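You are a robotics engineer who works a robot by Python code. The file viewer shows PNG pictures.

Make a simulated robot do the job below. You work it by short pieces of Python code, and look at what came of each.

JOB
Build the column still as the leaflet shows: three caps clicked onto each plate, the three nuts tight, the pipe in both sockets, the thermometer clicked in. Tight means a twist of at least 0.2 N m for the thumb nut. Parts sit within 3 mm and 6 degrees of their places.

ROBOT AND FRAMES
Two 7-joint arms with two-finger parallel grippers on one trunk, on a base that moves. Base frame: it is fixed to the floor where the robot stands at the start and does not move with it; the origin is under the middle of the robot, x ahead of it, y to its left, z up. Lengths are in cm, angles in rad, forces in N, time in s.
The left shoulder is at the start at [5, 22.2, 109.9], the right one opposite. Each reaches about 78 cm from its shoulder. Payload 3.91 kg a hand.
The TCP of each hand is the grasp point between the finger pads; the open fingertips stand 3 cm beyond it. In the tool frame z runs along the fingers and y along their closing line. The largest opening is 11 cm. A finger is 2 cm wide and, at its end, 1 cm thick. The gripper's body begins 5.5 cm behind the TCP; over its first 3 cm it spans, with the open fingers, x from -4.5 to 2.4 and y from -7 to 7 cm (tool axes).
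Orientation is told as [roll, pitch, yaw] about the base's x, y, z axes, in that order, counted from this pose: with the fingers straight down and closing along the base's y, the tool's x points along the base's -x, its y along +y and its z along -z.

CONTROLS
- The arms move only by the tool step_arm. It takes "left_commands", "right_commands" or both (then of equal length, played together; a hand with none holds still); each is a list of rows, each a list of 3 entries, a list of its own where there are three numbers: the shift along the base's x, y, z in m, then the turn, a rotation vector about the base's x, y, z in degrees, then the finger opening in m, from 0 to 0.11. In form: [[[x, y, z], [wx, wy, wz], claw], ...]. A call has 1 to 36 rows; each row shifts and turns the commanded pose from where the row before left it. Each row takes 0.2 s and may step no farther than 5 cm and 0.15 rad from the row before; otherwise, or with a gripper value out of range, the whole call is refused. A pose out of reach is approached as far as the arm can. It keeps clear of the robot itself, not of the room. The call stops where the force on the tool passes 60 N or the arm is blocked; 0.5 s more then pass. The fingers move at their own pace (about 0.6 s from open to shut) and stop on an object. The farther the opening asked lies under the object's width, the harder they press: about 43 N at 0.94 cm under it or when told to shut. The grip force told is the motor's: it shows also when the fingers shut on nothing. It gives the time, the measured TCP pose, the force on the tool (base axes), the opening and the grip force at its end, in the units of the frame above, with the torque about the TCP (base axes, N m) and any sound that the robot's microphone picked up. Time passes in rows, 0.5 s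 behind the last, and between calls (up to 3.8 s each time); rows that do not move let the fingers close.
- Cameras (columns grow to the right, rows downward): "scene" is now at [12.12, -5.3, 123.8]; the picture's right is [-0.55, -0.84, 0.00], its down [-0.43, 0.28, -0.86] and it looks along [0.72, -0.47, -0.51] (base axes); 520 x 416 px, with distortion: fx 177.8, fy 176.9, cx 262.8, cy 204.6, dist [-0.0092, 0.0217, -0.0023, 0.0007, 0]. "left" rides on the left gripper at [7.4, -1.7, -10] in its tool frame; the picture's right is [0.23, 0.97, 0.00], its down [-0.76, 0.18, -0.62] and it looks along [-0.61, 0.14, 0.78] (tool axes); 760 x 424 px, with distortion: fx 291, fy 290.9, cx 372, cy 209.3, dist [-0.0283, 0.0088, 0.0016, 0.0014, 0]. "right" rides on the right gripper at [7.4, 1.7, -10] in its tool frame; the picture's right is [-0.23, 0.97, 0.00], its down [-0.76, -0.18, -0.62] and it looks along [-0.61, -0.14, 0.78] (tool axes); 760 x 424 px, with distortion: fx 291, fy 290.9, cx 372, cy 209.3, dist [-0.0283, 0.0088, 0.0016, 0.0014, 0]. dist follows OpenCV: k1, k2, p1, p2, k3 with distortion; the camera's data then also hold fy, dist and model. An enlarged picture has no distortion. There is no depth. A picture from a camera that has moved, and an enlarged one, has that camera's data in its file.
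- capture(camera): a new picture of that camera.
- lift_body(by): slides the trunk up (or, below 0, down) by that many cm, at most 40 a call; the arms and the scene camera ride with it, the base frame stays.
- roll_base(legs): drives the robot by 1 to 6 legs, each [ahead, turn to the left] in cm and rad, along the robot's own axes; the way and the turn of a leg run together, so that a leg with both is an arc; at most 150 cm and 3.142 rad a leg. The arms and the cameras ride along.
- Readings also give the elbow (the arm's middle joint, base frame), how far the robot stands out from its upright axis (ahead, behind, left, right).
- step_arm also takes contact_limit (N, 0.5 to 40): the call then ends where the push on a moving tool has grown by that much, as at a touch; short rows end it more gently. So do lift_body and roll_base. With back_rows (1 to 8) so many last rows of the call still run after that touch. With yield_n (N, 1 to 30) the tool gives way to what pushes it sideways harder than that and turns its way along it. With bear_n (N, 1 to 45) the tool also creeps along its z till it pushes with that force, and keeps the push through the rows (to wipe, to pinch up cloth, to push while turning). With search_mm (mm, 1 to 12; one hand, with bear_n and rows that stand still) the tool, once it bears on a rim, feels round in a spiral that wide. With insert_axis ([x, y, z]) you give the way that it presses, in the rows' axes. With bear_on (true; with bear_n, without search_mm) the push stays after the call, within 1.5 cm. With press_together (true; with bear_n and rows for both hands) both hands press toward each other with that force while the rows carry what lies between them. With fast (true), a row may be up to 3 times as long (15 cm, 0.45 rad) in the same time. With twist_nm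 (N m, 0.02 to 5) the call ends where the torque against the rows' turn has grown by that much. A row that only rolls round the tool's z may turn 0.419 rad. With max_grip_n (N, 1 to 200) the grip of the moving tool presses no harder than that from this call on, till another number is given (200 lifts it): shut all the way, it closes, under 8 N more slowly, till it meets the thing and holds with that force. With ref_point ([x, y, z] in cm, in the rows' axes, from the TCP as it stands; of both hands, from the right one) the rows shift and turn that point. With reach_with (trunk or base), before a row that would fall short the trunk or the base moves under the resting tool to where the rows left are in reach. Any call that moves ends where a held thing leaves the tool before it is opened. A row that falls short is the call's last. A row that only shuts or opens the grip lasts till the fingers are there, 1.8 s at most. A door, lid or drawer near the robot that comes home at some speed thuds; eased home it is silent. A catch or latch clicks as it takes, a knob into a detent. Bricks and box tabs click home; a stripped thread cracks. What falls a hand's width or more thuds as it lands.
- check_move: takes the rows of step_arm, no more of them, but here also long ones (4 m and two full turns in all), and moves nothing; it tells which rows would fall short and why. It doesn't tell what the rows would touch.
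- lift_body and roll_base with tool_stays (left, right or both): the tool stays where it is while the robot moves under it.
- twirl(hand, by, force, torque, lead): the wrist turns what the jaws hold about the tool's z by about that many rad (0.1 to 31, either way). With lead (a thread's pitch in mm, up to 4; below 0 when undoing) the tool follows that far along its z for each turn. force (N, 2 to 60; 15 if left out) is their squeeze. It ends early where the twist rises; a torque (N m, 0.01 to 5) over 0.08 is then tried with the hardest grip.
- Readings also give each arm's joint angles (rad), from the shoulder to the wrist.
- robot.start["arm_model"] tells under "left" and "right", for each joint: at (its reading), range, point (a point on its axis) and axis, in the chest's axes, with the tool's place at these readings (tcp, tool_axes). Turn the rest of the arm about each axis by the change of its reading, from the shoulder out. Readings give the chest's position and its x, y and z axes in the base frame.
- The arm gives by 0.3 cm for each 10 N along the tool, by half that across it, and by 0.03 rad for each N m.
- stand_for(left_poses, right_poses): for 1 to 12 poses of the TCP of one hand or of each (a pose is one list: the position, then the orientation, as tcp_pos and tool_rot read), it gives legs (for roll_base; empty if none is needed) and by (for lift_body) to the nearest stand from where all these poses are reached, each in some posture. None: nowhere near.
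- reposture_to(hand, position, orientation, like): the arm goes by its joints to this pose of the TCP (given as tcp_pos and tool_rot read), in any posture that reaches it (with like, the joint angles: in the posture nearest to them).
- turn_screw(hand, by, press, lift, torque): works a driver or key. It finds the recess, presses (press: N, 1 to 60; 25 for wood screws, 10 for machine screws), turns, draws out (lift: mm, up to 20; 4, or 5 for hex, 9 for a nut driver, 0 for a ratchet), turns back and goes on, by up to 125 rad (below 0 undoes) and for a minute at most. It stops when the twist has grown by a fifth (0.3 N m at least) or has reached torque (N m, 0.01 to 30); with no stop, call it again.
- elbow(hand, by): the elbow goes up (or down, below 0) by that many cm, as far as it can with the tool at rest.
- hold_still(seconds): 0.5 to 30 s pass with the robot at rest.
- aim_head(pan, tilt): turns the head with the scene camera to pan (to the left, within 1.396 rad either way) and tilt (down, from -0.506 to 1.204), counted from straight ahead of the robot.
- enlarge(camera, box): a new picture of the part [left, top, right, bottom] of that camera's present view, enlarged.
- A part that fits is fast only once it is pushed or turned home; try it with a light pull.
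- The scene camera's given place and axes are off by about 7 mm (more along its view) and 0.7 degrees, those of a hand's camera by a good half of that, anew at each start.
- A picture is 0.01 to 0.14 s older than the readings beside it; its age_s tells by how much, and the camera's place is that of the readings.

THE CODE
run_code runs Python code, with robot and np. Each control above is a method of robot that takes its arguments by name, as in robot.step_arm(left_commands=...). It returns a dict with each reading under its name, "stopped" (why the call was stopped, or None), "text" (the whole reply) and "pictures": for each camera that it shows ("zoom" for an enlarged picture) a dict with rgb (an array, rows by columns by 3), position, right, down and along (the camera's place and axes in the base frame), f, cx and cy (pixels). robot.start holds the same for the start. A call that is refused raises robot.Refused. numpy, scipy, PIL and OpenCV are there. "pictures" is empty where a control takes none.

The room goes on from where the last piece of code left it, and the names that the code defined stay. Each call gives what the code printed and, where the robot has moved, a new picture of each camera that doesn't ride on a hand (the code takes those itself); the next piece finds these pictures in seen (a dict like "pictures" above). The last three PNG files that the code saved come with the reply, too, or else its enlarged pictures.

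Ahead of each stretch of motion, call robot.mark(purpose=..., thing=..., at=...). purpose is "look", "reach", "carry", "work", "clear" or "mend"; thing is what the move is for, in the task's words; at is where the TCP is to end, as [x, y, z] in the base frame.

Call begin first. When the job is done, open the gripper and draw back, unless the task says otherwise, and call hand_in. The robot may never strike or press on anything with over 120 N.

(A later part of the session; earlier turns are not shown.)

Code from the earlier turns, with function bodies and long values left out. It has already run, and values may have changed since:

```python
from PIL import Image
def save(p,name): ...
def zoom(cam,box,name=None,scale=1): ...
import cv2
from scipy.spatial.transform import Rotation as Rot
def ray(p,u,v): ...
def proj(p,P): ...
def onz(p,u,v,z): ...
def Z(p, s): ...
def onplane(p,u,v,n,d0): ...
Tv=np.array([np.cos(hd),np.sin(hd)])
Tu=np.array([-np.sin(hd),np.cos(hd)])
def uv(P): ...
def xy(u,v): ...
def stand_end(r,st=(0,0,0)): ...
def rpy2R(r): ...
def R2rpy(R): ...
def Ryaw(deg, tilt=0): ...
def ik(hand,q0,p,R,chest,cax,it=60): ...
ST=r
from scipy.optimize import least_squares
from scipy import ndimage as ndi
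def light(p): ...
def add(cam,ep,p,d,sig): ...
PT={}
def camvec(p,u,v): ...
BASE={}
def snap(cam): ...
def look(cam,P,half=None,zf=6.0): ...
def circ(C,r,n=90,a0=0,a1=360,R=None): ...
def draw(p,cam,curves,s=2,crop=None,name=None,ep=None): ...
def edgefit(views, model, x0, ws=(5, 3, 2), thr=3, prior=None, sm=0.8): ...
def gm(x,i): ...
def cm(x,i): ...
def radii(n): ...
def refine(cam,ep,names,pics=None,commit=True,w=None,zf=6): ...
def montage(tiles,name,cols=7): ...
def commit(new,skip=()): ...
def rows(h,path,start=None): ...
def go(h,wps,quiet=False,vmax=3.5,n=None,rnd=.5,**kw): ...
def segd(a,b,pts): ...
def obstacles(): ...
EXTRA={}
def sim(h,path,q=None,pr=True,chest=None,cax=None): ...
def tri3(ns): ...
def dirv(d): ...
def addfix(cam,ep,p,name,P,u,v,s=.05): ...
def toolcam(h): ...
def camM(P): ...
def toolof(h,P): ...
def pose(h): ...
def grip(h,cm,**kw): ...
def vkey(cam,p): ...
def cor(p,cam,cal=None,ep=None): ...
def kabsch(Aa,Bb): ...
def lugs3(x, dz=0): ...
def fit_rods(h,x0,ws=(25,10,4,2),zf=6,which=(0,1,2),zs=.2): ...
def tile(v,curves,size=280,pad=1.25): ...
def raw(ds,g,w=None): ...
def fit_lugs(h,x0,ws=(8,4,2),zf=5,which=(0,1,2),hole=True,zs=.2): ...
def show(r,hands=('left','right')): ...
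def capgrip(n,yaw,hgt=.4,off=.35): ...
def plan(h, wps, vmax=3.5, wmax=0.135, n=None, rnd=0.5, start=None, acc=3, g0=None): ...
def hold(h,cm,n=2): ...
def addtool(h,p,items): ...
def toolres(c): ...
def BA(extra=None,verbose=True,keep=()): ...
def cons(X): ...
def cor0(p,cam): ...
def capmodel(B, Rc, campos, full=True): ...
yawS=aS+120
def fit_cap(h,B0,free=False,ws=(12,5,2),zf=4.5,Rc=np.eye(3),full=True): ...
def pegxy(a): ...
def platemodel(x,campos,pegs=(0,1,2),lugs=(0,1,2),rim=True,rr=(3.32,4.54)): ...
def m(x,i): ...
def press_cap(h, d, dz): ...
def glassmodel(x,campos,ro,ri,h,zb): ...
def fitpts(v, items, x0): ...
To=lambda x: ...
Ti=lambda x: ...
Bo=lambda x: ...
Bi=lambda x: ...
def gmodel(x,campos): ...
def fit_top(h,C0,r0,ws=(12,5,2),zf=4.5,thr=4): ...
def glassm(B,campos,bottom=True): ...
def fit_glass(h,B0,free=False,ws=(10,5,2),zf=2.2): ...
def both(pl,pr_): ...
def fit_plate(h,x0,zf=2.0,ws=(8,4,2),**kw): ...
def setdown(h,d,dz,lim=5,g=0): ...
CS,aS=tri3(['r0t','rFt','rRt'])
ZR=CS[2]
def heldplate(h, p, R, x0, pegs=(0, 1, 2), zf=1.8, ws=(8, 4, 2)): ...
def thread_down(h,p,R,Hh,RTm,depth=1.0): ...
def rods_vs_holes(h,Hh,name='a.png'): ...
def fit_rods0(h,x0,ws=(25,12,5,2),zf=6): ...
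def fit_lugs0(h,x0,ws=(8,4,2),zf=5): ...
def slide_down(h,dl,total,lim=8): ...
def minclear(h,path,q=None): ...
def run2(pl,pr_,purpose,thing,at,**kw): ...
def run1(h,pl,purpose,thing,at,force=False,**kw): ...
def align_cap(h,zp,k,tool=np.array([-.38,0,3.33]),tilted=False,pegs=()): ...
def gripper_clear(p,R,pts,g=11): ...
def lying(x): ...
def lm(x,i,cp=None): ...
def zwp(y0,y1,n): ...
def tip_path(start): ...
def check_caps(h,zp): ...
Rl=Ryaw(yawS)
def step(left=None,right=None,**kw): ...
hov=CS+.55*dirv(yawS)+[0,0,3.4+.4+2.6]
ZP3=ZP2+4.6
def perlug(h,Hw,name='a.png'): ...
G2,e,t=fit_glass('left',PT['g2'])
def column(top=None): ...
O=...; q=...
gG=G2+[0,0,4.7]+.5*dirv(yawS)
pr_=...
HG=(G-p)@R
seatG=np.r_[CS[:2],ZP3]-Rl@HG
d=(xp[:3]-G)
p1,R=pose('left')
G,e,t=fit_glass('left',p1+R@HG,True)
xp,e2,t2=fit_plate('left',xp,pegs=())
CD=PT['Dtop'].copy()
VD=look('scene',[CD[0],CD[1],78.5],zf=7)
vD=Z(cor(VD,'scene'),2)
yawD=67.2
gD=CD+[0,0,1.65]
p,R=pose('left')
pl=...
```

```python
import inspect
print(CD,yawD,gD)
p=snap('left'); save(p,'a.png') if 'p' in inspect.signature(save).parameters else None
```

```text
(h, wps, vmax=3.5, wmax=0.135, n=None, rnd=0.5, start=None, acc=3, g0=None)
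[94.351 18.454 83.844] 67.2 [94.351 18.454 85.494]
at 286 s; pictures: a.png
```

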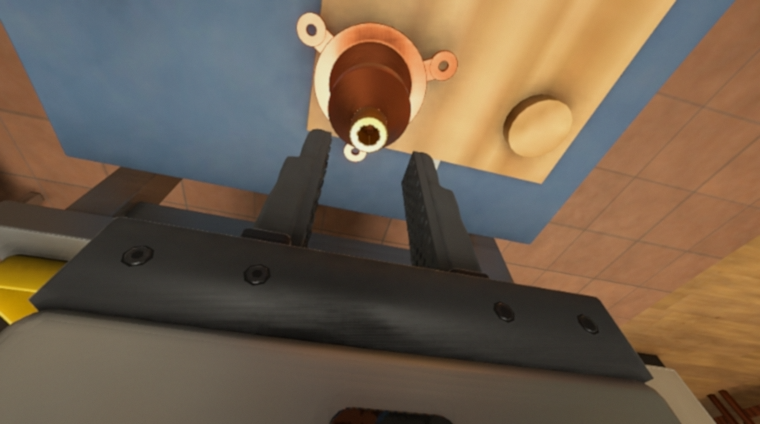

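```python
p,R=pose('left'); print(p,np.degrees(R2rpy(R)))
c,r,e,T0=fit_top('left',CD,1.08,ws=(14,6,2)); print('socket',c,r,e)
# lugs
v=cor0(BASE['left'],'left')
zl=CD[2]-9.2
for uvp in [(311,30),(443,66),(354,152)]:
    P=onz(v,uvp,zl) if len(inspect.signature(onz).parameters)==3 else None
    print(P, np.degrees(np.arctan2(P[1]-c[1],P[0]-c[0])), np.linalg.norm((P-c)[:2]))
```

```text
[94.22  18.455 89.552] [ 0.038 -0.009 67.233]
socket [94.282 18.483 83.844] 1.041432183970622 0.47
Traceback (most recent call last):
  File "code116", line 8, in <module>
    print(P, np.degrees(np.arctan2(P[1]-c[1],P[0]-c[0])), np.linalg.norm((P-c)[:2]))
                                   ~^^^
TypeError: 'NoneType' object is not subscriptable
at 286 s; pictures: 919_zoom.png
```

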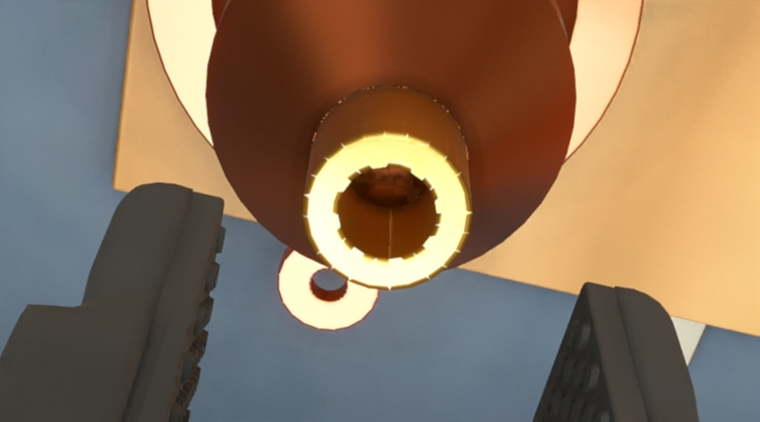

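```python
for uvp in [(311,30),(443,66),(354,152)]:
    try: P=onz(v,uvp[0],uvp[1],zl)
    except Exception as ex: print(ex); break
    print(P, np.degrees(np.arctan2(P[1]-c[1],P[0]-c[0])), np.linalg.norm((P-c)[:2]))
```

```text
[97.941 13.72  74.644] -52.475353276068226 6.005724127396729
[88.329 17.749 74.644] -172.97206868720886 5.998587578255147
[96.735 24.132 74.644] 66.53326253799591 6.158426281002365
at 286 s; pictures: none, as the robot has not moved
```

```python
xl,e,T=fit_lugs0('left',np.r_[c[:2],zl,67.2]); print(xl,e)
montage([tile(t[0],t[1],400) for t in T]+[tile(T0[0],T0[1],400)],'a.png',cols=4)
print(ST['left_joint angles'])
```

```text
[94.271 18.508 74.718 67.225] 0.6
[1.452, 1.375, -1.477, 1.454, -1.59, 1.545, -1.48]
at 286 s; pictures: a.png
```

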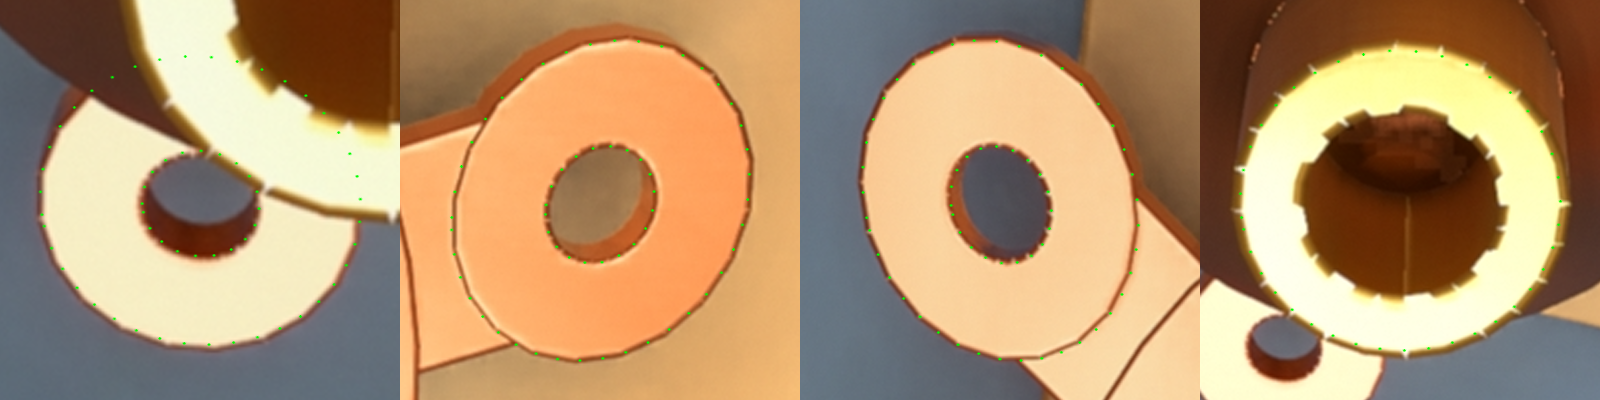

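```python
p,R=pose('left')
d=np.r_[(c[:2]+xl[:2])/2-p[:2], 85.52-p[2]]; print(d)
robot.mark(purpose='reach',thing='dome',at=[float(x) for x in p+d])
w=np.array([.15,.3,.3,.17,.08,0,0])
rw=[[[float(a)/100 for a in d*k],[0,0,0],g/100] for k,g in zip(w,[3.6,3.4,3.2,3.0,3.0,3.0,3.0])]
r=step(left=rw,contact_limit=10,max_grip_n=200); show(r,['left'])
p,R=pose('left'); c2,r2,e,T0=fit_top('left',np.r_[c[:2],83.92],1.05,ws=(14,6,2),zf=3.5); print(p,c2,r2,e)
save(BASE['left'],'a.png')
```

```text
[ 0.056  0.04  -4.032]
left tcp [94.52, 18.46, 85.6] rot [ 0.11 -0.06 67.32] F [-0.6, -0.5, 0.3] T [0.04, 0.01, 0.0] gap 2.96 gf 0.1 
   q [1.398, 1.358, -1.55, 1.424, -1.585, 1.421, -1.489] elbow [68.68, 29.71, 109.04]
['time_s: 288.4', 'left_mean force: [-0.34, 0.16, -0.06]', 'right_mean force: [0.02, 0.16, 0.2]'] chest z 110.39
[94.58  18.436 85.593] [94.275 18.49  83.92 ] 0.9686639307470994 0.9
at 288 s; pictures: scene, a.png
```

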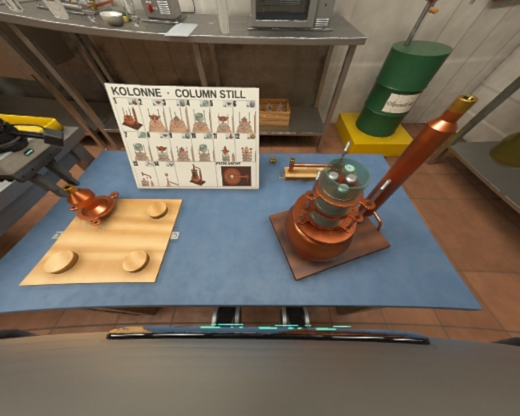

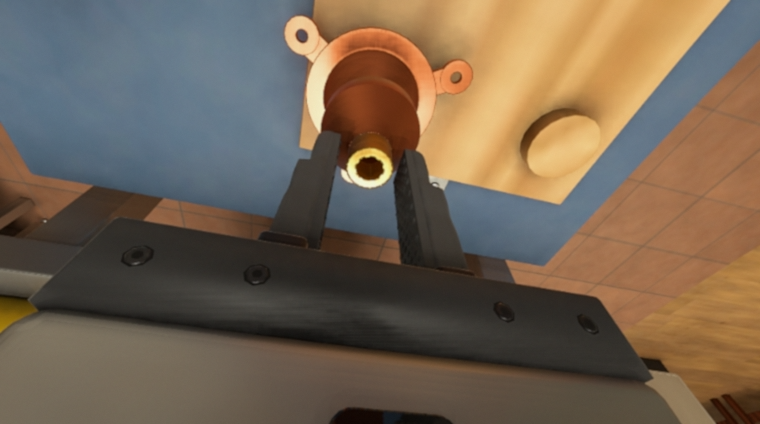

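```python
snap('left'); p,R=pose('left')
v=cor0(look('left',np.r_[c[:2],83.92],zf=3.5),'left')
m=lambda x,i:[circ(x[:3],1.05,80)]
x,e,n=edgefit([v],m,np.r_[c[:2],83.92],ws=(10,5,2),thr=4,prior=[5,5,.05]); print(p,x,e,(x-p)@R)
V=[cor0(look('left',lugs3(xl)[k],zf=5),'left') for k in (1,2)]
m2=lambda x,i:[circ(lugs3(x)[i+1],1.08,80),circ(lugs3(x)[i+1],.395,40)]
x2,e,n=edgefit(V,m2,xl,ws=(15,8,4,2),thr=5); print(x2,e,(x2[:3]-p)@R)
montage([tile(v,m(x,0),400,pad=2)]+[tile(V[i],m2(x2,i),400) for i in (0,1)],'a.png',cols=3)
```

```text
[94.58  18.436 85.593] [94.351 18.968 83.112] 0.72 [-0.406  0.411  2.481]
[94.465 18.31  74.755 67.185] 0.49 [ 0.144  0.032 10.838]
at 288 s; pictures: a.png
```

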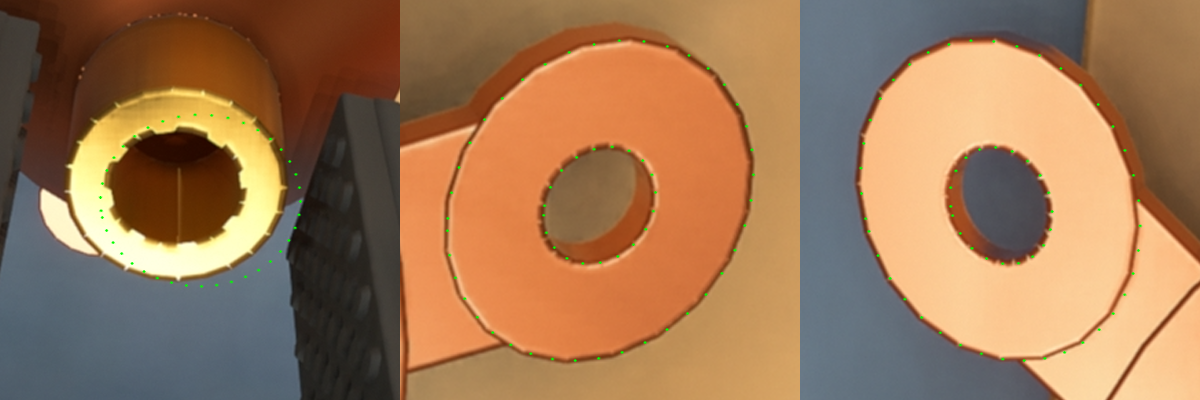

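```python
d=R@np.array([0.12,0.03,0.05])
robot.mark(purpose='reach',thing='dome',at=[float(x) for x in p+d])
r=step(left=raw([d],3.0)+raw([(0,0,0)],0),max_grip_n=200); show(r,['left'])
p,R=pose('left')
V=[cor0(look('left',lugs3(x2)[k],zf=5),'left') for k in (1,2)]
x3,e,n=edgefit(V,m2,x2,ws=(15,8,4,2),thr=5); print(p,x3,e,(x3[:3]-p)@R)
save(BASE['left'],'a.png')
```

```text
left tcp [94.45, 18.34, 85.5] rot [ 0.11 -0.06 67.32] F [-0.9, 0.1, 0.5] T [-0.01, -0.03, 0.02] gap 2.17 gf 42.6 
   q [1.396, 1.358, -1.55, 1.428, -1.585, 1.419, -1.485] elbow [68.48, 29.68, 109.09]
['time_s: 289.1'] chest z 110.39
[94.33  18.469 85.517] [94.294 18.445 74.763 67.077] 0.47 [ 0.045  0.017 10.755]
at 289 s; pictures: scene, a.png
```

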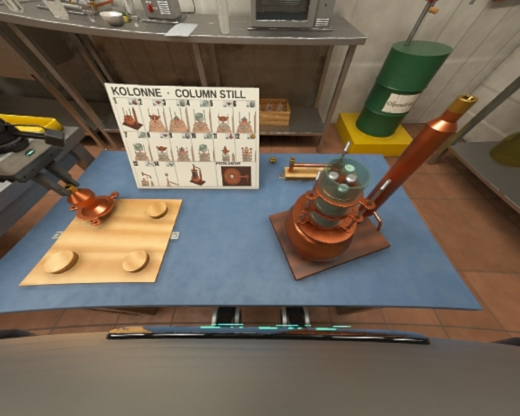

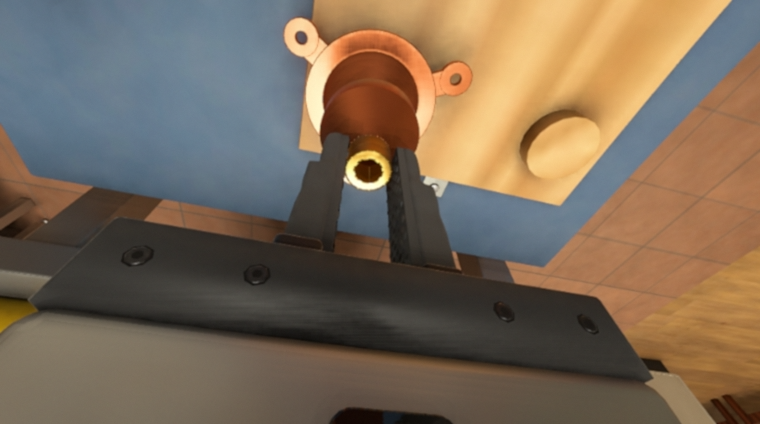

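```python
Rl=Ryaw(85.6); p,R=pose('left')
print(uv(p),uv(np.r_[CS,0]) if len(CS)==2 else uv(CS))
hov=np.r_[np.array(CS[:2])+1.8*dirv(85.6)[:2],113.4]
mid=np.r_[xy(66,19)[:2],112.0]
wps=[(p+[0,0,5],R,0,1.5),(np.r_[xy(97,22)[:2],100],Ryaw(70),0,3.5),(mid+[0,0,2],Ryaw(80),0,3.8),(hov+np.r_[5*dirv(85.6)[:2],.3],Rl,0,3.5),(hov,Rl,0,1.8)]
pl=plan('left',wps,g0=0); print(len(pl)); q=sim('left',pl)
# dome clearance
O=obstacles()
for k in ('leaf','rods','cond'):
    pts=O[k][0]; dm=[]
    for P_,R_,g in pl:
        X=pts-P_; rr=np.hypot(X[:,0],X[:,1]); dm.append(np.hypot(np.maximum(rr-7.1,0),np.maximum(np.maximum(X[:,2]+8,-11.2-X[:,2]),0)).min())
    print(k,np.round(min(dm),1),int(np.argmin(dm)))
print(robot.check_move(left_commands=rows('left',pl))['text'])
q2=sim('left',[(np.r_[CS[:2],z],Rl,0) for z in (113,111,109.5)],q=q)
```

```text
Traceback (most recent call last):
  File "code122", line 2, in <module>
    print(uv(p),uv(np.r_[CS,0]) if len(CS)==2 else uv(CS))
          ~~^^^
  File "code10", line 3, in uv
    def uv(P): d=np.array(P[:2])-T0; return np.array([d@Tu,d@Tv])
                 ~~~~~~~~~~~~~~~^~~
ValueError: setting an array element with a sequence. The requested array has an inhomogeneous shape after 1 dimensions. The detected shape was (2,) + inhomogeneous part.
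at 289 s; pictures: none, as the robot has not moved
```

```python
print(Tu,Tv); print({k:np.round(v_,2) for k,v_ in PT.items() if 'tab' in k.lower() or k.lower().startswith('t')})
print(np.array([95.89,-41.64])-46.7*Tu-49.4*Tv, np.array([84.42,-65.75])-20*Tu-48.7*Tv)
print(list(PT.keys()))
```

```text
[0.407 0.914] [ 0.914 -0.407]
{'trayNR': array([65.82,  4.56, 72.25]), 'trayNL': array([77.57, 32.39, 72.25]), 'trayFR': array([90.06, -5.48, 72.25]), 'therm': array([ 78.2 , -63.74,  76.46])}
[ 31.766 -64.21 ] [ 31.796 -64.213]
['A0', 'A1', 'A2', 'B0', 'B1', 'B2', 'C0', 'C2', 'D0', 'trayNR', 'trayNL', 'trayFR', 'scrL', 'scrR', 'D1', 'Dtop', 'C1', 'cap1', 'r0b', 'rFb', 'rRb', 'r0t', 'rFt', 'rRt', 'condt', 'pipet', 'nut1', 'therm', 'cap5', 'cap2', 'cap8', 'cap9', 'boardNL', 'boardFL', 'boardNR', 'scrP', 'cap7', 'cap6', 'nut2', 'cap3', 'cap4', 'leafBR', 'leafBL', 'leafTL', 'leafTR', 'pegA0', 'pegA1', 'pegA2', 'fl1', 'fl2', 'h0', 'hF', 'hR', 'g1', 'g2', 'g3']
at 289 s; pictures: none, as the robot has not moved
```

```python
T0=np.array([31.78,-64.21])
Rl=Ryaw(85.6); p,R=pose('left')
print(uv(p),uv(CS))
hov=np.r_[np.array(CS[:2])+1.8*dirv(85.6)[:2],113.4]
mid=np.r_[xy(66,19)[:2],112.0]
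wps=[(p+[0,0,5],R,0,1.5),(np.r_[xy(97,22)[:2],100],Ryaw(70),0,3.5),(mid+[0,0,2],Ryaw(80),0,3.8),(hov+np.r_[5*dirv(85.6)[:2],.3],Rl,0,3.5),(hov,Rl,0,1.8)]
pl=plan('left',wps,g0=0); print(len(pl)); q=sim('left',pl)
def heldclear(pl,rad=7.1,lo=-11.2,hi=-8):
    O=obstacles()
    for k in O:
        pts=O[k][0]; dm=[]
        for P_,R_,g in pl:
            X=pts-P_; rr=np.hypot(X[:,0],X[:,1]); dm.append(np.hypot(np.maximum(rr-rad,0),np.maximum(np.maximum(X[:,2]-hi,lo-X[:,2]),0)).min()-O[k][1])
        print(k,np.round(min(dm),1),int(np.argmin(dm)),end='; ')
    print()
heldclear(pl)
print(robot.check_move(left_commands=rows('left',pl))['text'])
q2=sim('left',[(np.r_[CS[:2],z],Rl,0) for z in (113,111,109.5)],q=q)
```

```text
[100.972  23.513] [35.436 16.871]
29
left rows 29 ikerr 0.0001 qend [ 2.098 -0.184 -1.407  1.217 -1.095  1.791  0.261] elbow [ 69.315  -9.994 125.222] 
  qmin [ 1.399 -0.184 -1.549  1.217 -1.587  1.422 -1.487] qmax [ 2.098  1.398 -1.311  1.892 -1.054  1.987  0.329] 
  close: {}
leaf 5.1 0; cond 7.9 28; rods 1.6 28; pipe 28.6 28; pot 17.7 28; board 28.7 28; therm 34.3 28; 
every row is in reach
left rows 3 ikerr 0.0 qend [ 2.036 -0.227 -1.462  1.217 -1.142  1.72   0.264] elbow [ 69.383 -11.377 123.401] 
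  qmin [ 2.036 -0.248 -1.462  1.123 -1.142  1.72   0.225] qmax [ 2.095 -0.227 -1.42   1.217 -1.11   1.79   0.264] 
  close: {}
at 289 s; pictures: scene
```

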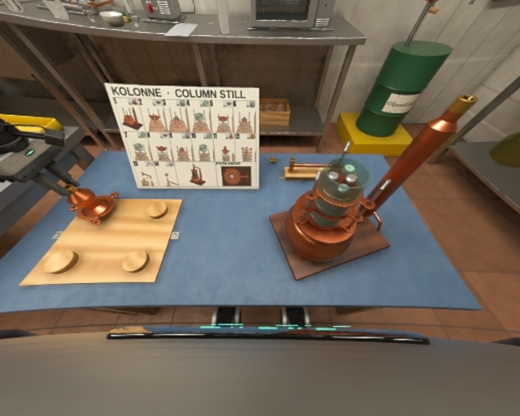

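```python
hov=np.r_[np.array(CS[:2])+1.7*dirv(85.6)[:2],113.8]
wps=[(p+[0,0,5],R,0,1.5),(np.r_[xy(96,22)[:2],99],Ryaw(70),0,3.5),(np.r_[xy(68,22)[:2],112],Ryaw(80),0,3.8),(hov+np.r_[9*dirv(80)[:2],1.2],Rl,0,3.5),(hov,Rl,0,1.8)]
pl=plan('left',wps,g0=0); print(len(pl)); q=sim('left',pl); heldclear(pl)
r=run1('left',pl,'carry','dome',hov,force=True)
save(BASE['left'],'a.png')
```

```text
30
left rows 30 ikerr 0.0001 qend [ 2.078 -0.195 -1.368  1.199 -1.129  1.825  0.267] elbow [ 69.357 -10.357 124.746] 
  qmin [ 1.399 -0.195 -1.548  1.199 -1.587  1.422 -1.487] qmax [ 2.078  1.397 -1.3    1.843 -1.061  1.987  0.36 ] 
  close: {}
leaf 5.1 0; cond 7.8 29; rods 2.0 29; pipe 28.9 29; pot 18.1 29; board 28.9 18; therm 34.5 29; 
left 30 {} q [ 2.078 -0.195 -1.368  1.199 -1.129  1.825  0.267] elbow [ 69.357 -10.357 124.746]
every row is in reach
left tcp [61.85, -37.2, 113.86] rot [ 0.   -0.11 85.66] F [0.7, -0.6, -5.2] T [-0.01, -0.03, -0.01] gap 2.17 gf 42.8 
   q [2.225, -0.19, -1.55, 1.171, -0.934, 1.716, 0.18] elbow [67.35, -9.47, 127.72]
['time_s: 295.6'] chest z 110.0
at 296 s; pictures: scene, a.png
```

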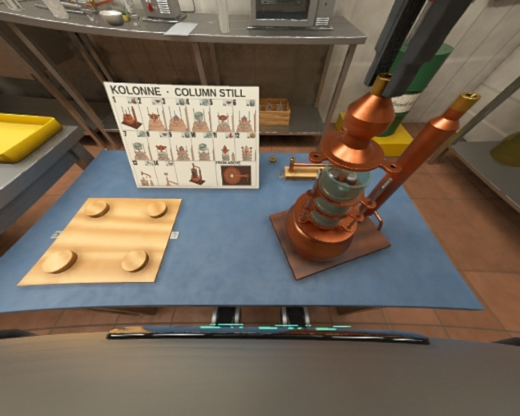

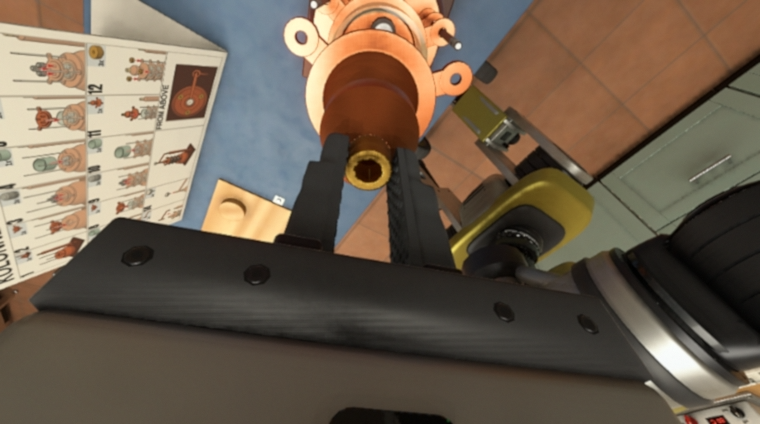

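```python
p,R=pose('left'); print(p,np.degrees(R2rpy(R)))
C0=p+R@np.array([0.045,0.017,10.755])
def domeframe(x): return np.array(x[:3]), Rot.from_euler('zxy',x[3:6],degrees=True).as_matrix()
def domeholes(x):
    C,Q=domeframe(x); return np.array([C+Q@(6*dirv(120*k)) for k in range(3)])
def fit_dome(h,x0,ks=(1,2),ws=(12,6,3,2),tilt=True):
    H=domeholes(x0); V=[cor0(look(h,H[k],zf=5),h) for k in ks]; V.append(cor0(look(h,np.array(x0[:3])-3*dirv(x0[3]),zf=3),h))
    def mm(x,i):
        C,Q=domeframe(x)
        if i<len(ks): Hh=domeholes(x)[ks[i]]; return [circ(Hh,1.07,80,R=Q),circ(Hh,.39,40,R=Q)]
        a=np.radians(np.linspace(180-45,180+45,60)); return [C+(4.56*np.c_[np.cos(a),np.sin(a),0*a])@Q.T]
    x,e,n=edgefit(V,mm,x0,ws=ws,thr=5,prior=[9,9,9,9,.3 if tilt else .001,.3 if tilt else .001])
    return x,e,[(v,mm(x,i)) for i,v in enumerate(V)]
xd,e,TD=fit_dome('left',np.r_[C0,85.5,0,0]); print(xd,e,(xd[:3]-p)@R)
tips=[]; TT=[]
for k in ('rRt','rFt'):
    c_,r_,e_,t_=fit_top('left',np.r_[PT[k][:2],ZR],.197,ws=(30,14,6,3),zf=6,thr=5); print(k,c_,r_,e_,PT[k]); tips.append(c_); TT.append(t_)
montage([tile(t[0],t[1],400) for t in TD]+[tile(t[0],t[1],400,pad=3) for t in TT],'a.png',cols=3)
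```

```text
[ 61.906 -37.034 113.799] [-0.104 -0.171 85.714]
[ 61.916 -37.059 103.018  85.652   0.011  -0.305] 0.5 [ 0.057  0.007 10.781]
rRt [ 56.293 -41.268 100.329] 0.2006000573117047 0.23 [ 56.195 -41.3   100.33 ]
rFt [ 66.62  -42.049 100.329] 0.19992922646282538 0.24 [ 66.556 -42.095 100.326]
at 296 s; pictures: a.png
```

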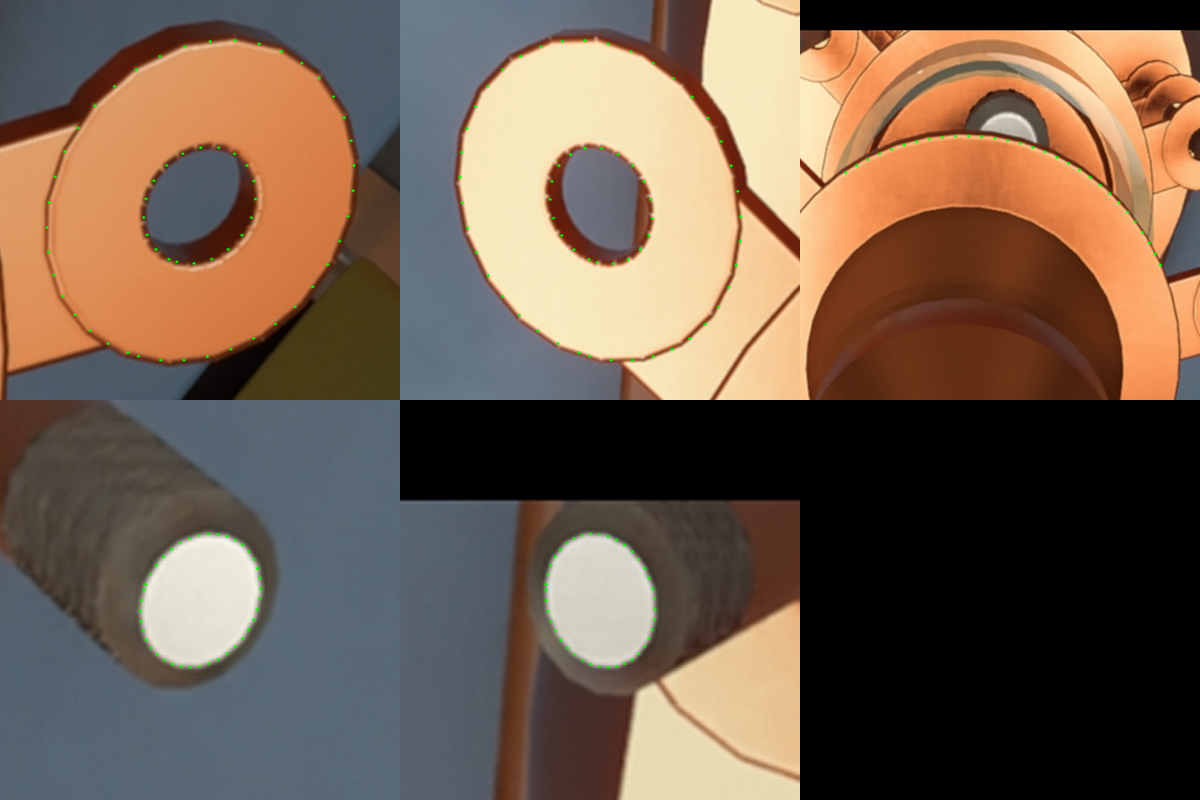

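```python
V2=[t[0] for t in TT]
mr=lambda x,i:[circ(lugs3(x)[i+1],.2,50)]
xr,e,n=edgefit(V2,mr,np.r_[61.68,-38.67,ZR,85.6],ws=(25,12,5,2),thr=5); print('rods',xr,e)
Hd=domeholes(xd); print(Hd, np.array(lugs3(xr))-Hd)
```

```text
rods [ 61.678 -38.659 100.25   85.671] 0.04
[[ 62.371 -31.076 103.021]
 [ 56.508 -39.656 102.988]
 [ 66.87  -40.444 103.043]] [[-0.24  -1.6   -2.771]
 [-0.237 -1.601 -2.738]
 [-0.237 -1.598 -2.793]]
at 296 s; pictures: none, as the robot has not moved
```

```python
dl=(np.array(lugs3(xr))-Hd).mean(0)
robot.mark(purpose='carry',thing='dome',at=[float(CS[0]),float(CS[1]),109.5])
wx=[.2,.4,.3,.1,0,0]; wz=[.1,.35,.6,.55,.35,.1]
r=step(left=raw([(dl[0]*a,dl[1]*a,-b_) for a,b_ in zip(wx,wz)],0),contact_limit=6); show(r,['left'])
p0_,R0_=p,R; p,R=pose('left'); print(p-p0_)
xd2,e,TD=fit_dome('left',np.r_[p+R@((xd[:3]-p0_)@R0_),xd[3:]],ws=(6,3,2)); print(xd2,e,(xd2[:3]-p)@R)
Hd2=domeholes(xd2)
ts=[tile(TD[i][0],TD[i][1][1:]+[circ([*Hd2[i+1][:2],Hd2[i+1][2]-.72],.2,24)],500,pad=1.5) for i in (0,1)]
montage(ts,'a.png',cols=2)
```

```text
left tcp [61.47, -38.94, 111.75] rot [ 0.   -0.11 85.66] F [-0.2, 0.3, -4.5] T [0.01, 0.01, -0.02] gap 2.17 gf 42.4 
   q [2.189, -0.243, -1.576, 1.136, -0.96, 1.679, 0.178] elbow [66.94, -10.69, 126.52]
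['time_s: 297.6'] chest z 110.0
[-0.348 -1.644 -2.172]
[ 61.548 -38.709 100.851  85.586   0.009  -0.29 ] 0.49 [ 0.058  0.009 10.776]
at 298 s; pictures: scene, a.png
```

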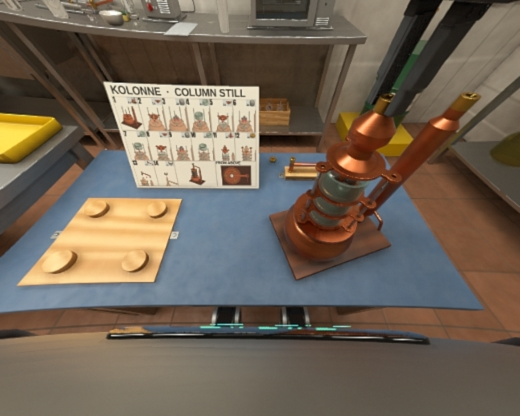

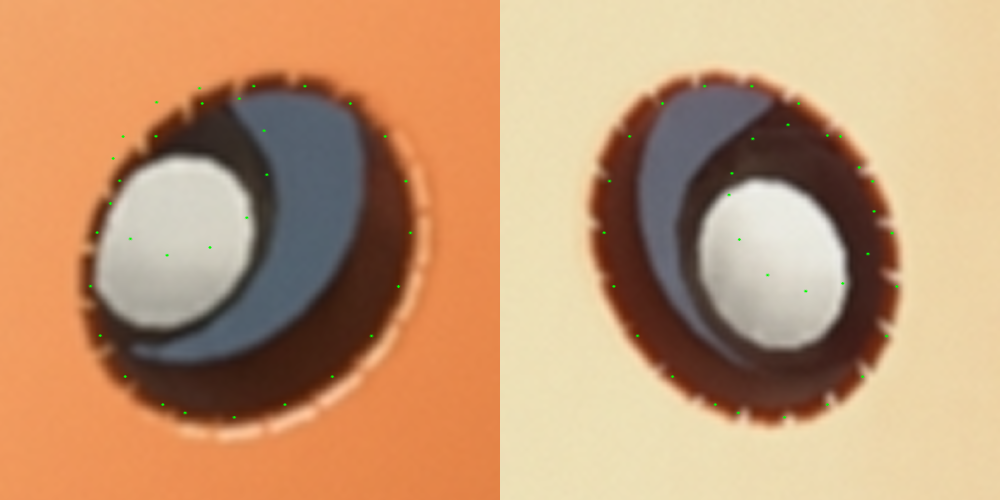

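```python
V2=[TD[0][0],TD[1][0]]
def tipc(v,P):
    u=proj(v,P)[0]; im=v['rgb'].astype(float); g=im.min(2); 
    yy,xx=np.mgrid[:im.shape[0],:im.shape[1]]; Rr=np.linalg.norm(proj(v,P+[0.39,0,0])[0]-u)
    msk=(np.hypot(xx-u[0],yy-u[1])<Rr*1.0)&(np.abs(im[...,0]-im[...,2])<30)&(g>150)
    lab,n=ndi.label(msk); k=np.argmax(np.bincount(lab.ravel())[1:])+1
    return np.array([xx[lab==k].mean(),yy[lab==k].mean()])
U=[tipc(V2[i],Hd2[i+1]) for i in (0,1)]
f=lambda x:np.concatenate([proj(V2[i],lugs3(x)[i+1])[0]-U[i] for i in (0,1)])
s=least_squares(f,np.r_[xd2[:2],100.25,85.6]); xr2=s.x; print(xr2)
xr2,e,n=edgefit(V2,mr,xr2,ws=(4,2),thr=5); print(xr2,e); print(np.array(lugs3(xr2))-Hd2)
montage([tile(V2[i],TD[i][1][1:]+mr(xr2,i),500,pad=1.5) for i in (0,1)],'a.png',cols=2)
```

```text
[ 61.592 -38.594 100.322  85.578]
[ 61.594 -38.59  100.326  85.593] 0.23
[[ 0.045  0.12  -0.528]
 [ 0.046  0.119 -0.497]
 [ 0.046  0.12  -0.549]]
at 298 s; pictures: a.png
```

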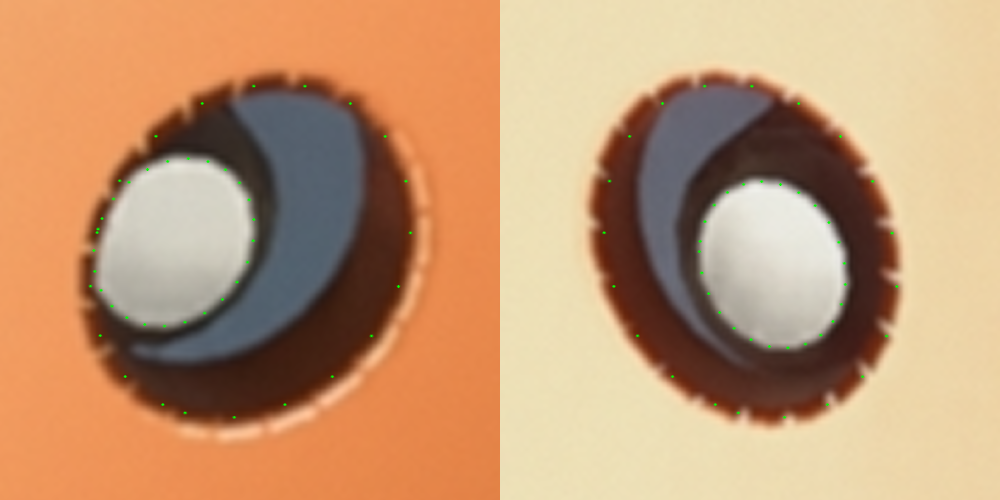

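```python
r=step(left=raw([(0.045,0.11,0),(0,0,-.1),(0,0,-.15),(0,0,-.2),(0,0,-.3),(0,0,-.35),(0,0,-.3),(0,0,-.25),(0,0,-.2)]+[(0,0,-.12)]*5,0),contact_limit=8); show(r,['left'])
p0_,R0_=p,R; p,R=pose('left'); print(p-p0_)
xd3,e,TD=fit_dome('left',np.r_[p+R@((xd2[:3]-p0_)@R0_),xd2[3:]],ws=(6,3,2)); print(xd3,e,(xd3[:3]-p)@R)
TT=[]
for k in ('rRt','rFt'):
    c_,r_,e_,t_=fit_top('left',np.r_[PT[k][:2],ZR],.197,ws=(30,14,6,3),zf=6,thr=5); TT.append(t_)
xr3,e,n=edgefit([t[0] for t in TT],mr,xr2,ws=(25,12,5,2),thr=5); print('rods',xr3,e); print(np.array(lugs3(xr3))-domeholes(xd3))
montage([tile(t[0],t[1],400) for t in TD[:2]]+[tile(t[0],mr(xr3,i),400,pad=3) for i,t in enumerate(TT)],'a.png',cols=4)
save(look('scene',np.r_[CS[:2],98],zf=5),'b.png')
```

```text
left tcp [61.66, -38.68, 109.49] rot [ 0.    0.   85.66] F [-1.0, 0.9, 2.2] T [-0.04, 0.0, -0.03] gap 2.17 gf 42.9 
   q [2.171, -0.225, -1.613, 1.201, -0.962, 1.62, 0.195] elbow [67.85, -10.25, 126.13]
['time_s: 300.6'] chest z 109.99
[ 0.049  0.1   -2.064]
[ 61.591 -38.63   98.781  85.61    0.058  -0.232] 0.51 [ 0.056  0.007 10.782]
rods [ 61.597 -38.674 100.313  85.613] 0.04
[[ 0.006 -0.044  1.525]
 [ 0.007 -0.044  1.557]
 [ 0.007 -0.044  1.516]]
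at 301 s; pictures: scene, a.png, b.png
```

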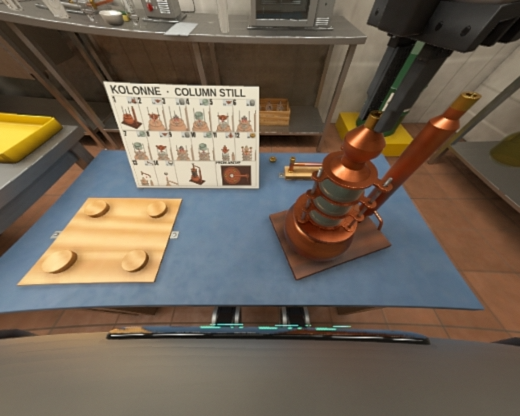

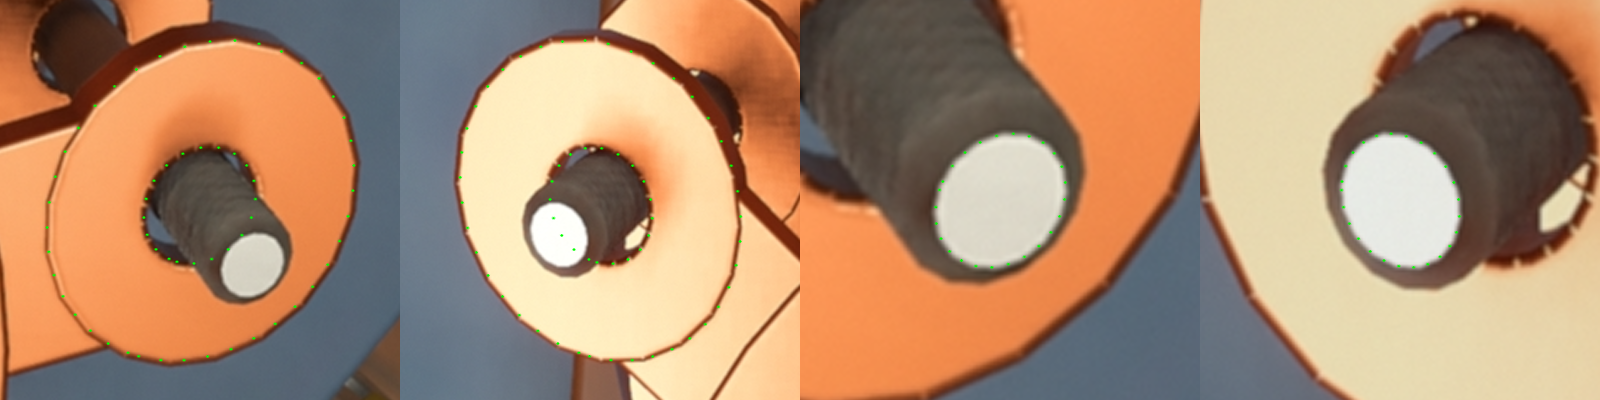

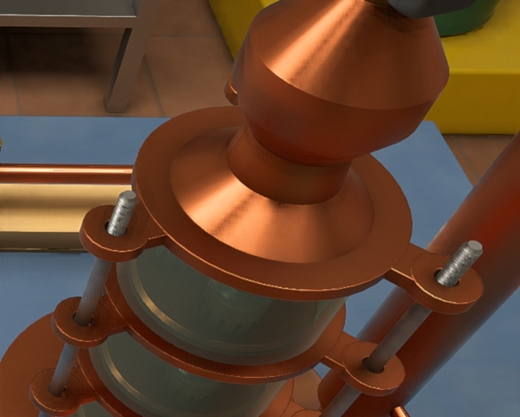

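```python
PT['domet']=np.r_[CS[:2],107.98]
a=zoom('left',[400,60,640,300]); save(a,'a.png')
save(snap('right'),'b.png')
print(ST['text'][-900:])
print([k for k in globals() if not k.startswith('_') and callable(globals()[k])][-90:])
```

```text
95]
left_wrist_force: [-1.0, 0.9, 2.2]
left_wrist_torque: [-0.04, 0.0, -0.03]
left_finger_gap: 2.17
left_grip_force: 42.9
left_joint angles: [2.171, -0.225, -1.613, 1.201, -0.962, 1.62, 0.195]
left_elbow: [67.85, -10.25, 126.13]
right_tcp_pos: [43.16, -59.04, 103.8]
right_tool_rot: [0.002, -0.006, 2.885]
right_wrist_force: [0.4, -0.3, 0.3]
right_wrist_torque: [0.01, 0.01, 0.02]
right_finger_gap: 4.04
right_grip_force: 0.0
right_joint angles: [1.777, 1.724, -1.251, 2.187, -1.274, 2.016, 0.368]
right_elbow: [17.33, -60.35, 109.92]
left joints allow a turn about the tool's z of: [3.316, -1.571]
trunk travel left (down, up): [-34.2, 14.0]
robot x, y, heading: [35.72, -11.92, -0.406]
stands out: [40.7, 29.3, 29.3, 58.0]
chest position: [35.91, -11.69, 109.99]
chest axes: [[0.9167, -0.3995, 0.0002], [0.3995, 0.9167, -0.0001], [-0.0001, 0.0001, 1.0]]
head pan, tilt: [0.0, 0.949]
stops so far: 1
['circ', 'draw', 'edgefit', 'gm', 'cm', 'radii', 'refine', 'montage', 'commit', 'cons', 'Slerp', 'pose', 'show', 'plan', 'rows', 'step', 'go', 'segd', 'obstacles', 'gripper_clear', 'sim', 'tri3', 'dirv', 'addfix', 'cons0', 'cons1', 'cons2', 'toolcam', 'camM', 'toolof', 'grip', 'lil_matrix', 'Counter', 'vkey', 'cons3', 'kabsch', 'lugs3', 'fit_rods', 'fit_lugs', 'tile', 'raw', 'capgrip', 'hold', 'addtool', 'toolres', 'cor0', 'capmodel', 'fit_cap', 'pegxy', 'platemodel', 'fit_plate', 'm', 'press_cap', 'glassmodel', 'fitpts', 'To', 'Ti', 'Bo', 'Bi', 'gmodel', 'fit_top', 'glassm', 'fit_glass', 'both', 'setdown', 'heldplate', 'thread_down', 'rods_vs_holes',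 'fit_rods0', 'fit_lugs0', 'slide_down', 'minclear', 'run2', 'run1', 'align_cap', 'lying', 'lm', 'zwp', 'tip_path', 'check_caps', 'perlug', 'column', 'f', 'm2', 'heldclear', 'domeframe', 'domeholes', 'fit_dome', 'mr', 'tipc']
at 301 s; pictures: a.png, b.png
```

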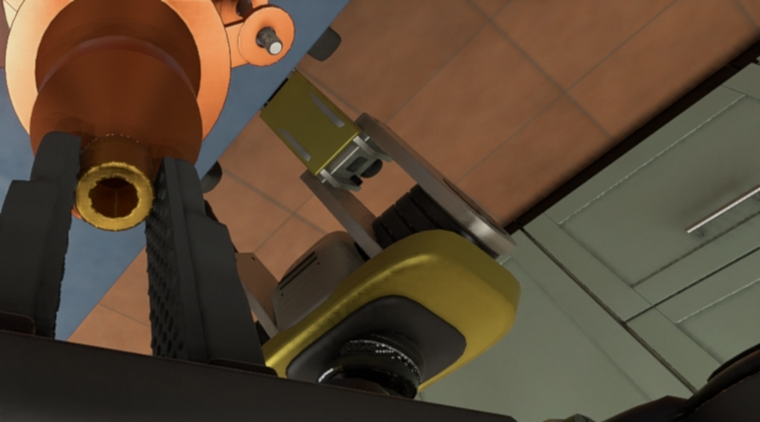

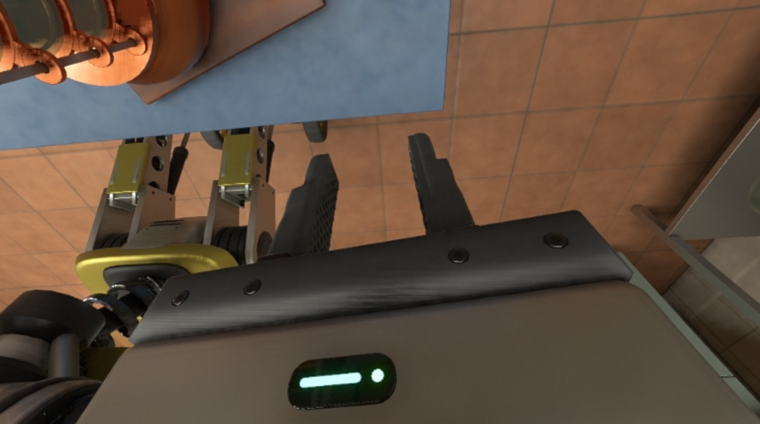

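```python
zl_=zoom('left',[470,110,610,250]); zr_=zoom('right',[60,120,330,340])
print(zl_['rgb'].shape,zr_['rgb'].shape)
def grid(p,name,s=1.6):
    im=cv2.resize(p['rgb'],None,fx=s,fy=s,interpolation=cv2.INTER_CUBIC)
    im=np.clip((im/255.)**.7*255,0,255).astype(np.uint8)
    for x_ in range(0,p['rgb'].shape[1],50): cv2.putText(im,str(x_),(int(x_*s),12),0,.4,(255,255,0),1); cv2.line(im,(int(x_*s),14),(int(x_*s),22),(255,255,0),1)
    for y_ in range(0,p['rgb'].shape[0],50): cv2.putText(im,str(y_),(10,int(y_*s)+4),0,.4,(255,255,0),1); cv2.line(im,(0,int(y_*s)),(8,int(y_*s)),(255,255,0),1)
    Image.fromarray(im).save(name)
grid(zl_,'a.png'); grid(zr_,'b.png')
```

```text
(422, 760, 3) (422, 760, 3)
at 301 s; pictures: a.png, b.png
```

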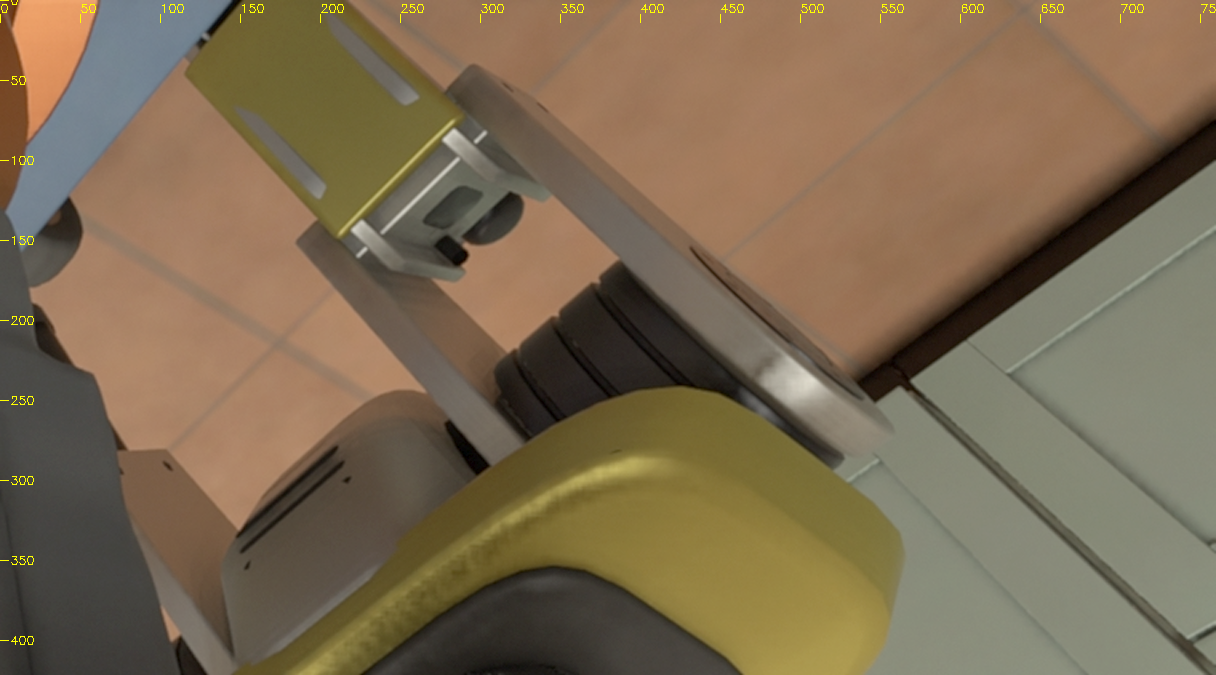

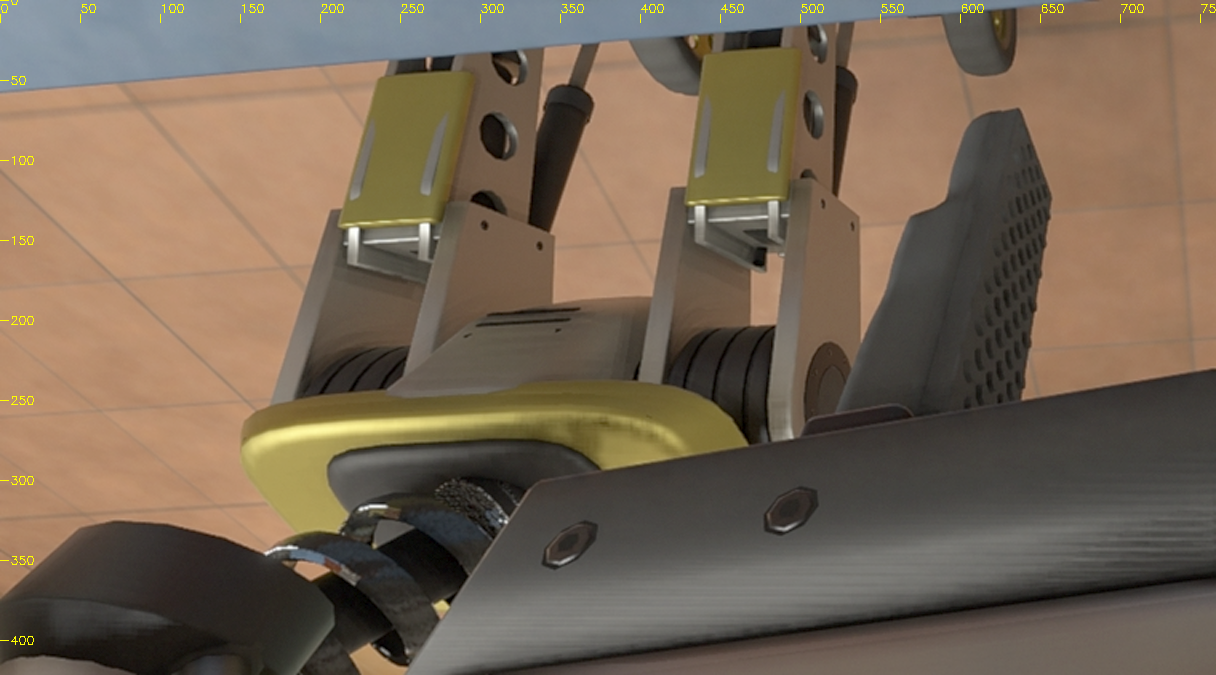

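```python
A_=cor0(zl_,'left'); B_=cor0(zr_,'right')
ch=np.array(ST['chest position']); cax=np.array(ST['chest axes'])
def tri2(a,b_):
    o1,d1=ray(A_,a[0]/1.6,a[1]/1.6); o2,d2=ray(B_,b_[0]/1.6,b_[1]/1.6)
    t=np.linalg.lstsq(np.c_[d1,-d2],o2-o1,rcond=None)[0]; P=(o1+d1*t[0]+o2+d2*t[1])/2
    return np.r_[(cax@(P-ch))[:2],P[2]].round(1), round(float(np.linalg.norm(o1+d1*t[0]-o2-d2*t[1])),1)
for nme,a,b_ in [('plate out',(462,120),(790,200)),('plate in',(340,240),(686,205)),('slot',(338,448),(578,310)),('dot',(347,480),(560,330)),('pelvis FR',(640,460),(680,420)),('side plate front',(476,64),(812,179)),('hip disc',(775,322),(832,385)),('black cap',(560,568),(560,446))]:
    print(nme,tri2(a,b_))
print(uv(ch))
```

```text
plate out (array([  1.7, -14.7,  65.2]), 0.1)
plate in (array([ 2.5, -8.2, 66.3]), 0.1)
slot (array([-0.7, -2.6, 72.8]), 0.0)
dot (array([-0.8, -2.2, 74.6]), 0.0)
pelvis FR (array([ -3.8, -11. ,  80.2]), 0.4)
side plate front (array([  3.1, -16.6,  65.1]), 0.1)
hip disc (array([ -8.9, -16.7,  73.4]), 1.3)
black cap (array([-0.7, -7.7, 84.6]), 0.6)
[ 49.659 -17.589]
at 301 s; pictures: none, as the robot has not moved
```

```python
ps=robot.start['pictures']; print(ps.keys())
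im=cv2.resize(ps['scene']['rgb'],None,fx=2.5,fy=2.5,interpolation=cv2.INTER_CUBIC); 
q_=Z(ps['scene'],2.5)
for z_ in (72.06,68,64,60):
    for u_,v_ in proj(q_,np.array([np.r_[xy(u,0),z_] for u in np.linspace(0,121,40)])): cv2.circle(im,(int(u_),int(v_)),1,(0,255,0),-1)
Image.fromarray(im).save('a.png')
for k in ('left','right'):
    if k in ps: save(ps[k],k+'.png')
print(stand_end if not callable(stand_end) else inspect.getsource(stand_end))
```

```text
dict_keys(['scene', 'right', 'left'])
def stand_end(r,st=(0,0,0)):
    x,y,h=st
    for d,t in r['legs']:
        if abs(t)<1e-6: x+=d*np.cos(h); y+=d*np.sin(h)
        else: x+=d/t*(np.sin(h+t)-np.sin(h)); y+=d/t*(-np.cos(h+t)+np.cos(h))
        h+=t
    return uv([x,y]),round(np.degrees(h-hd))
at 301 s; pictures: a.png, left.png, right.png
```

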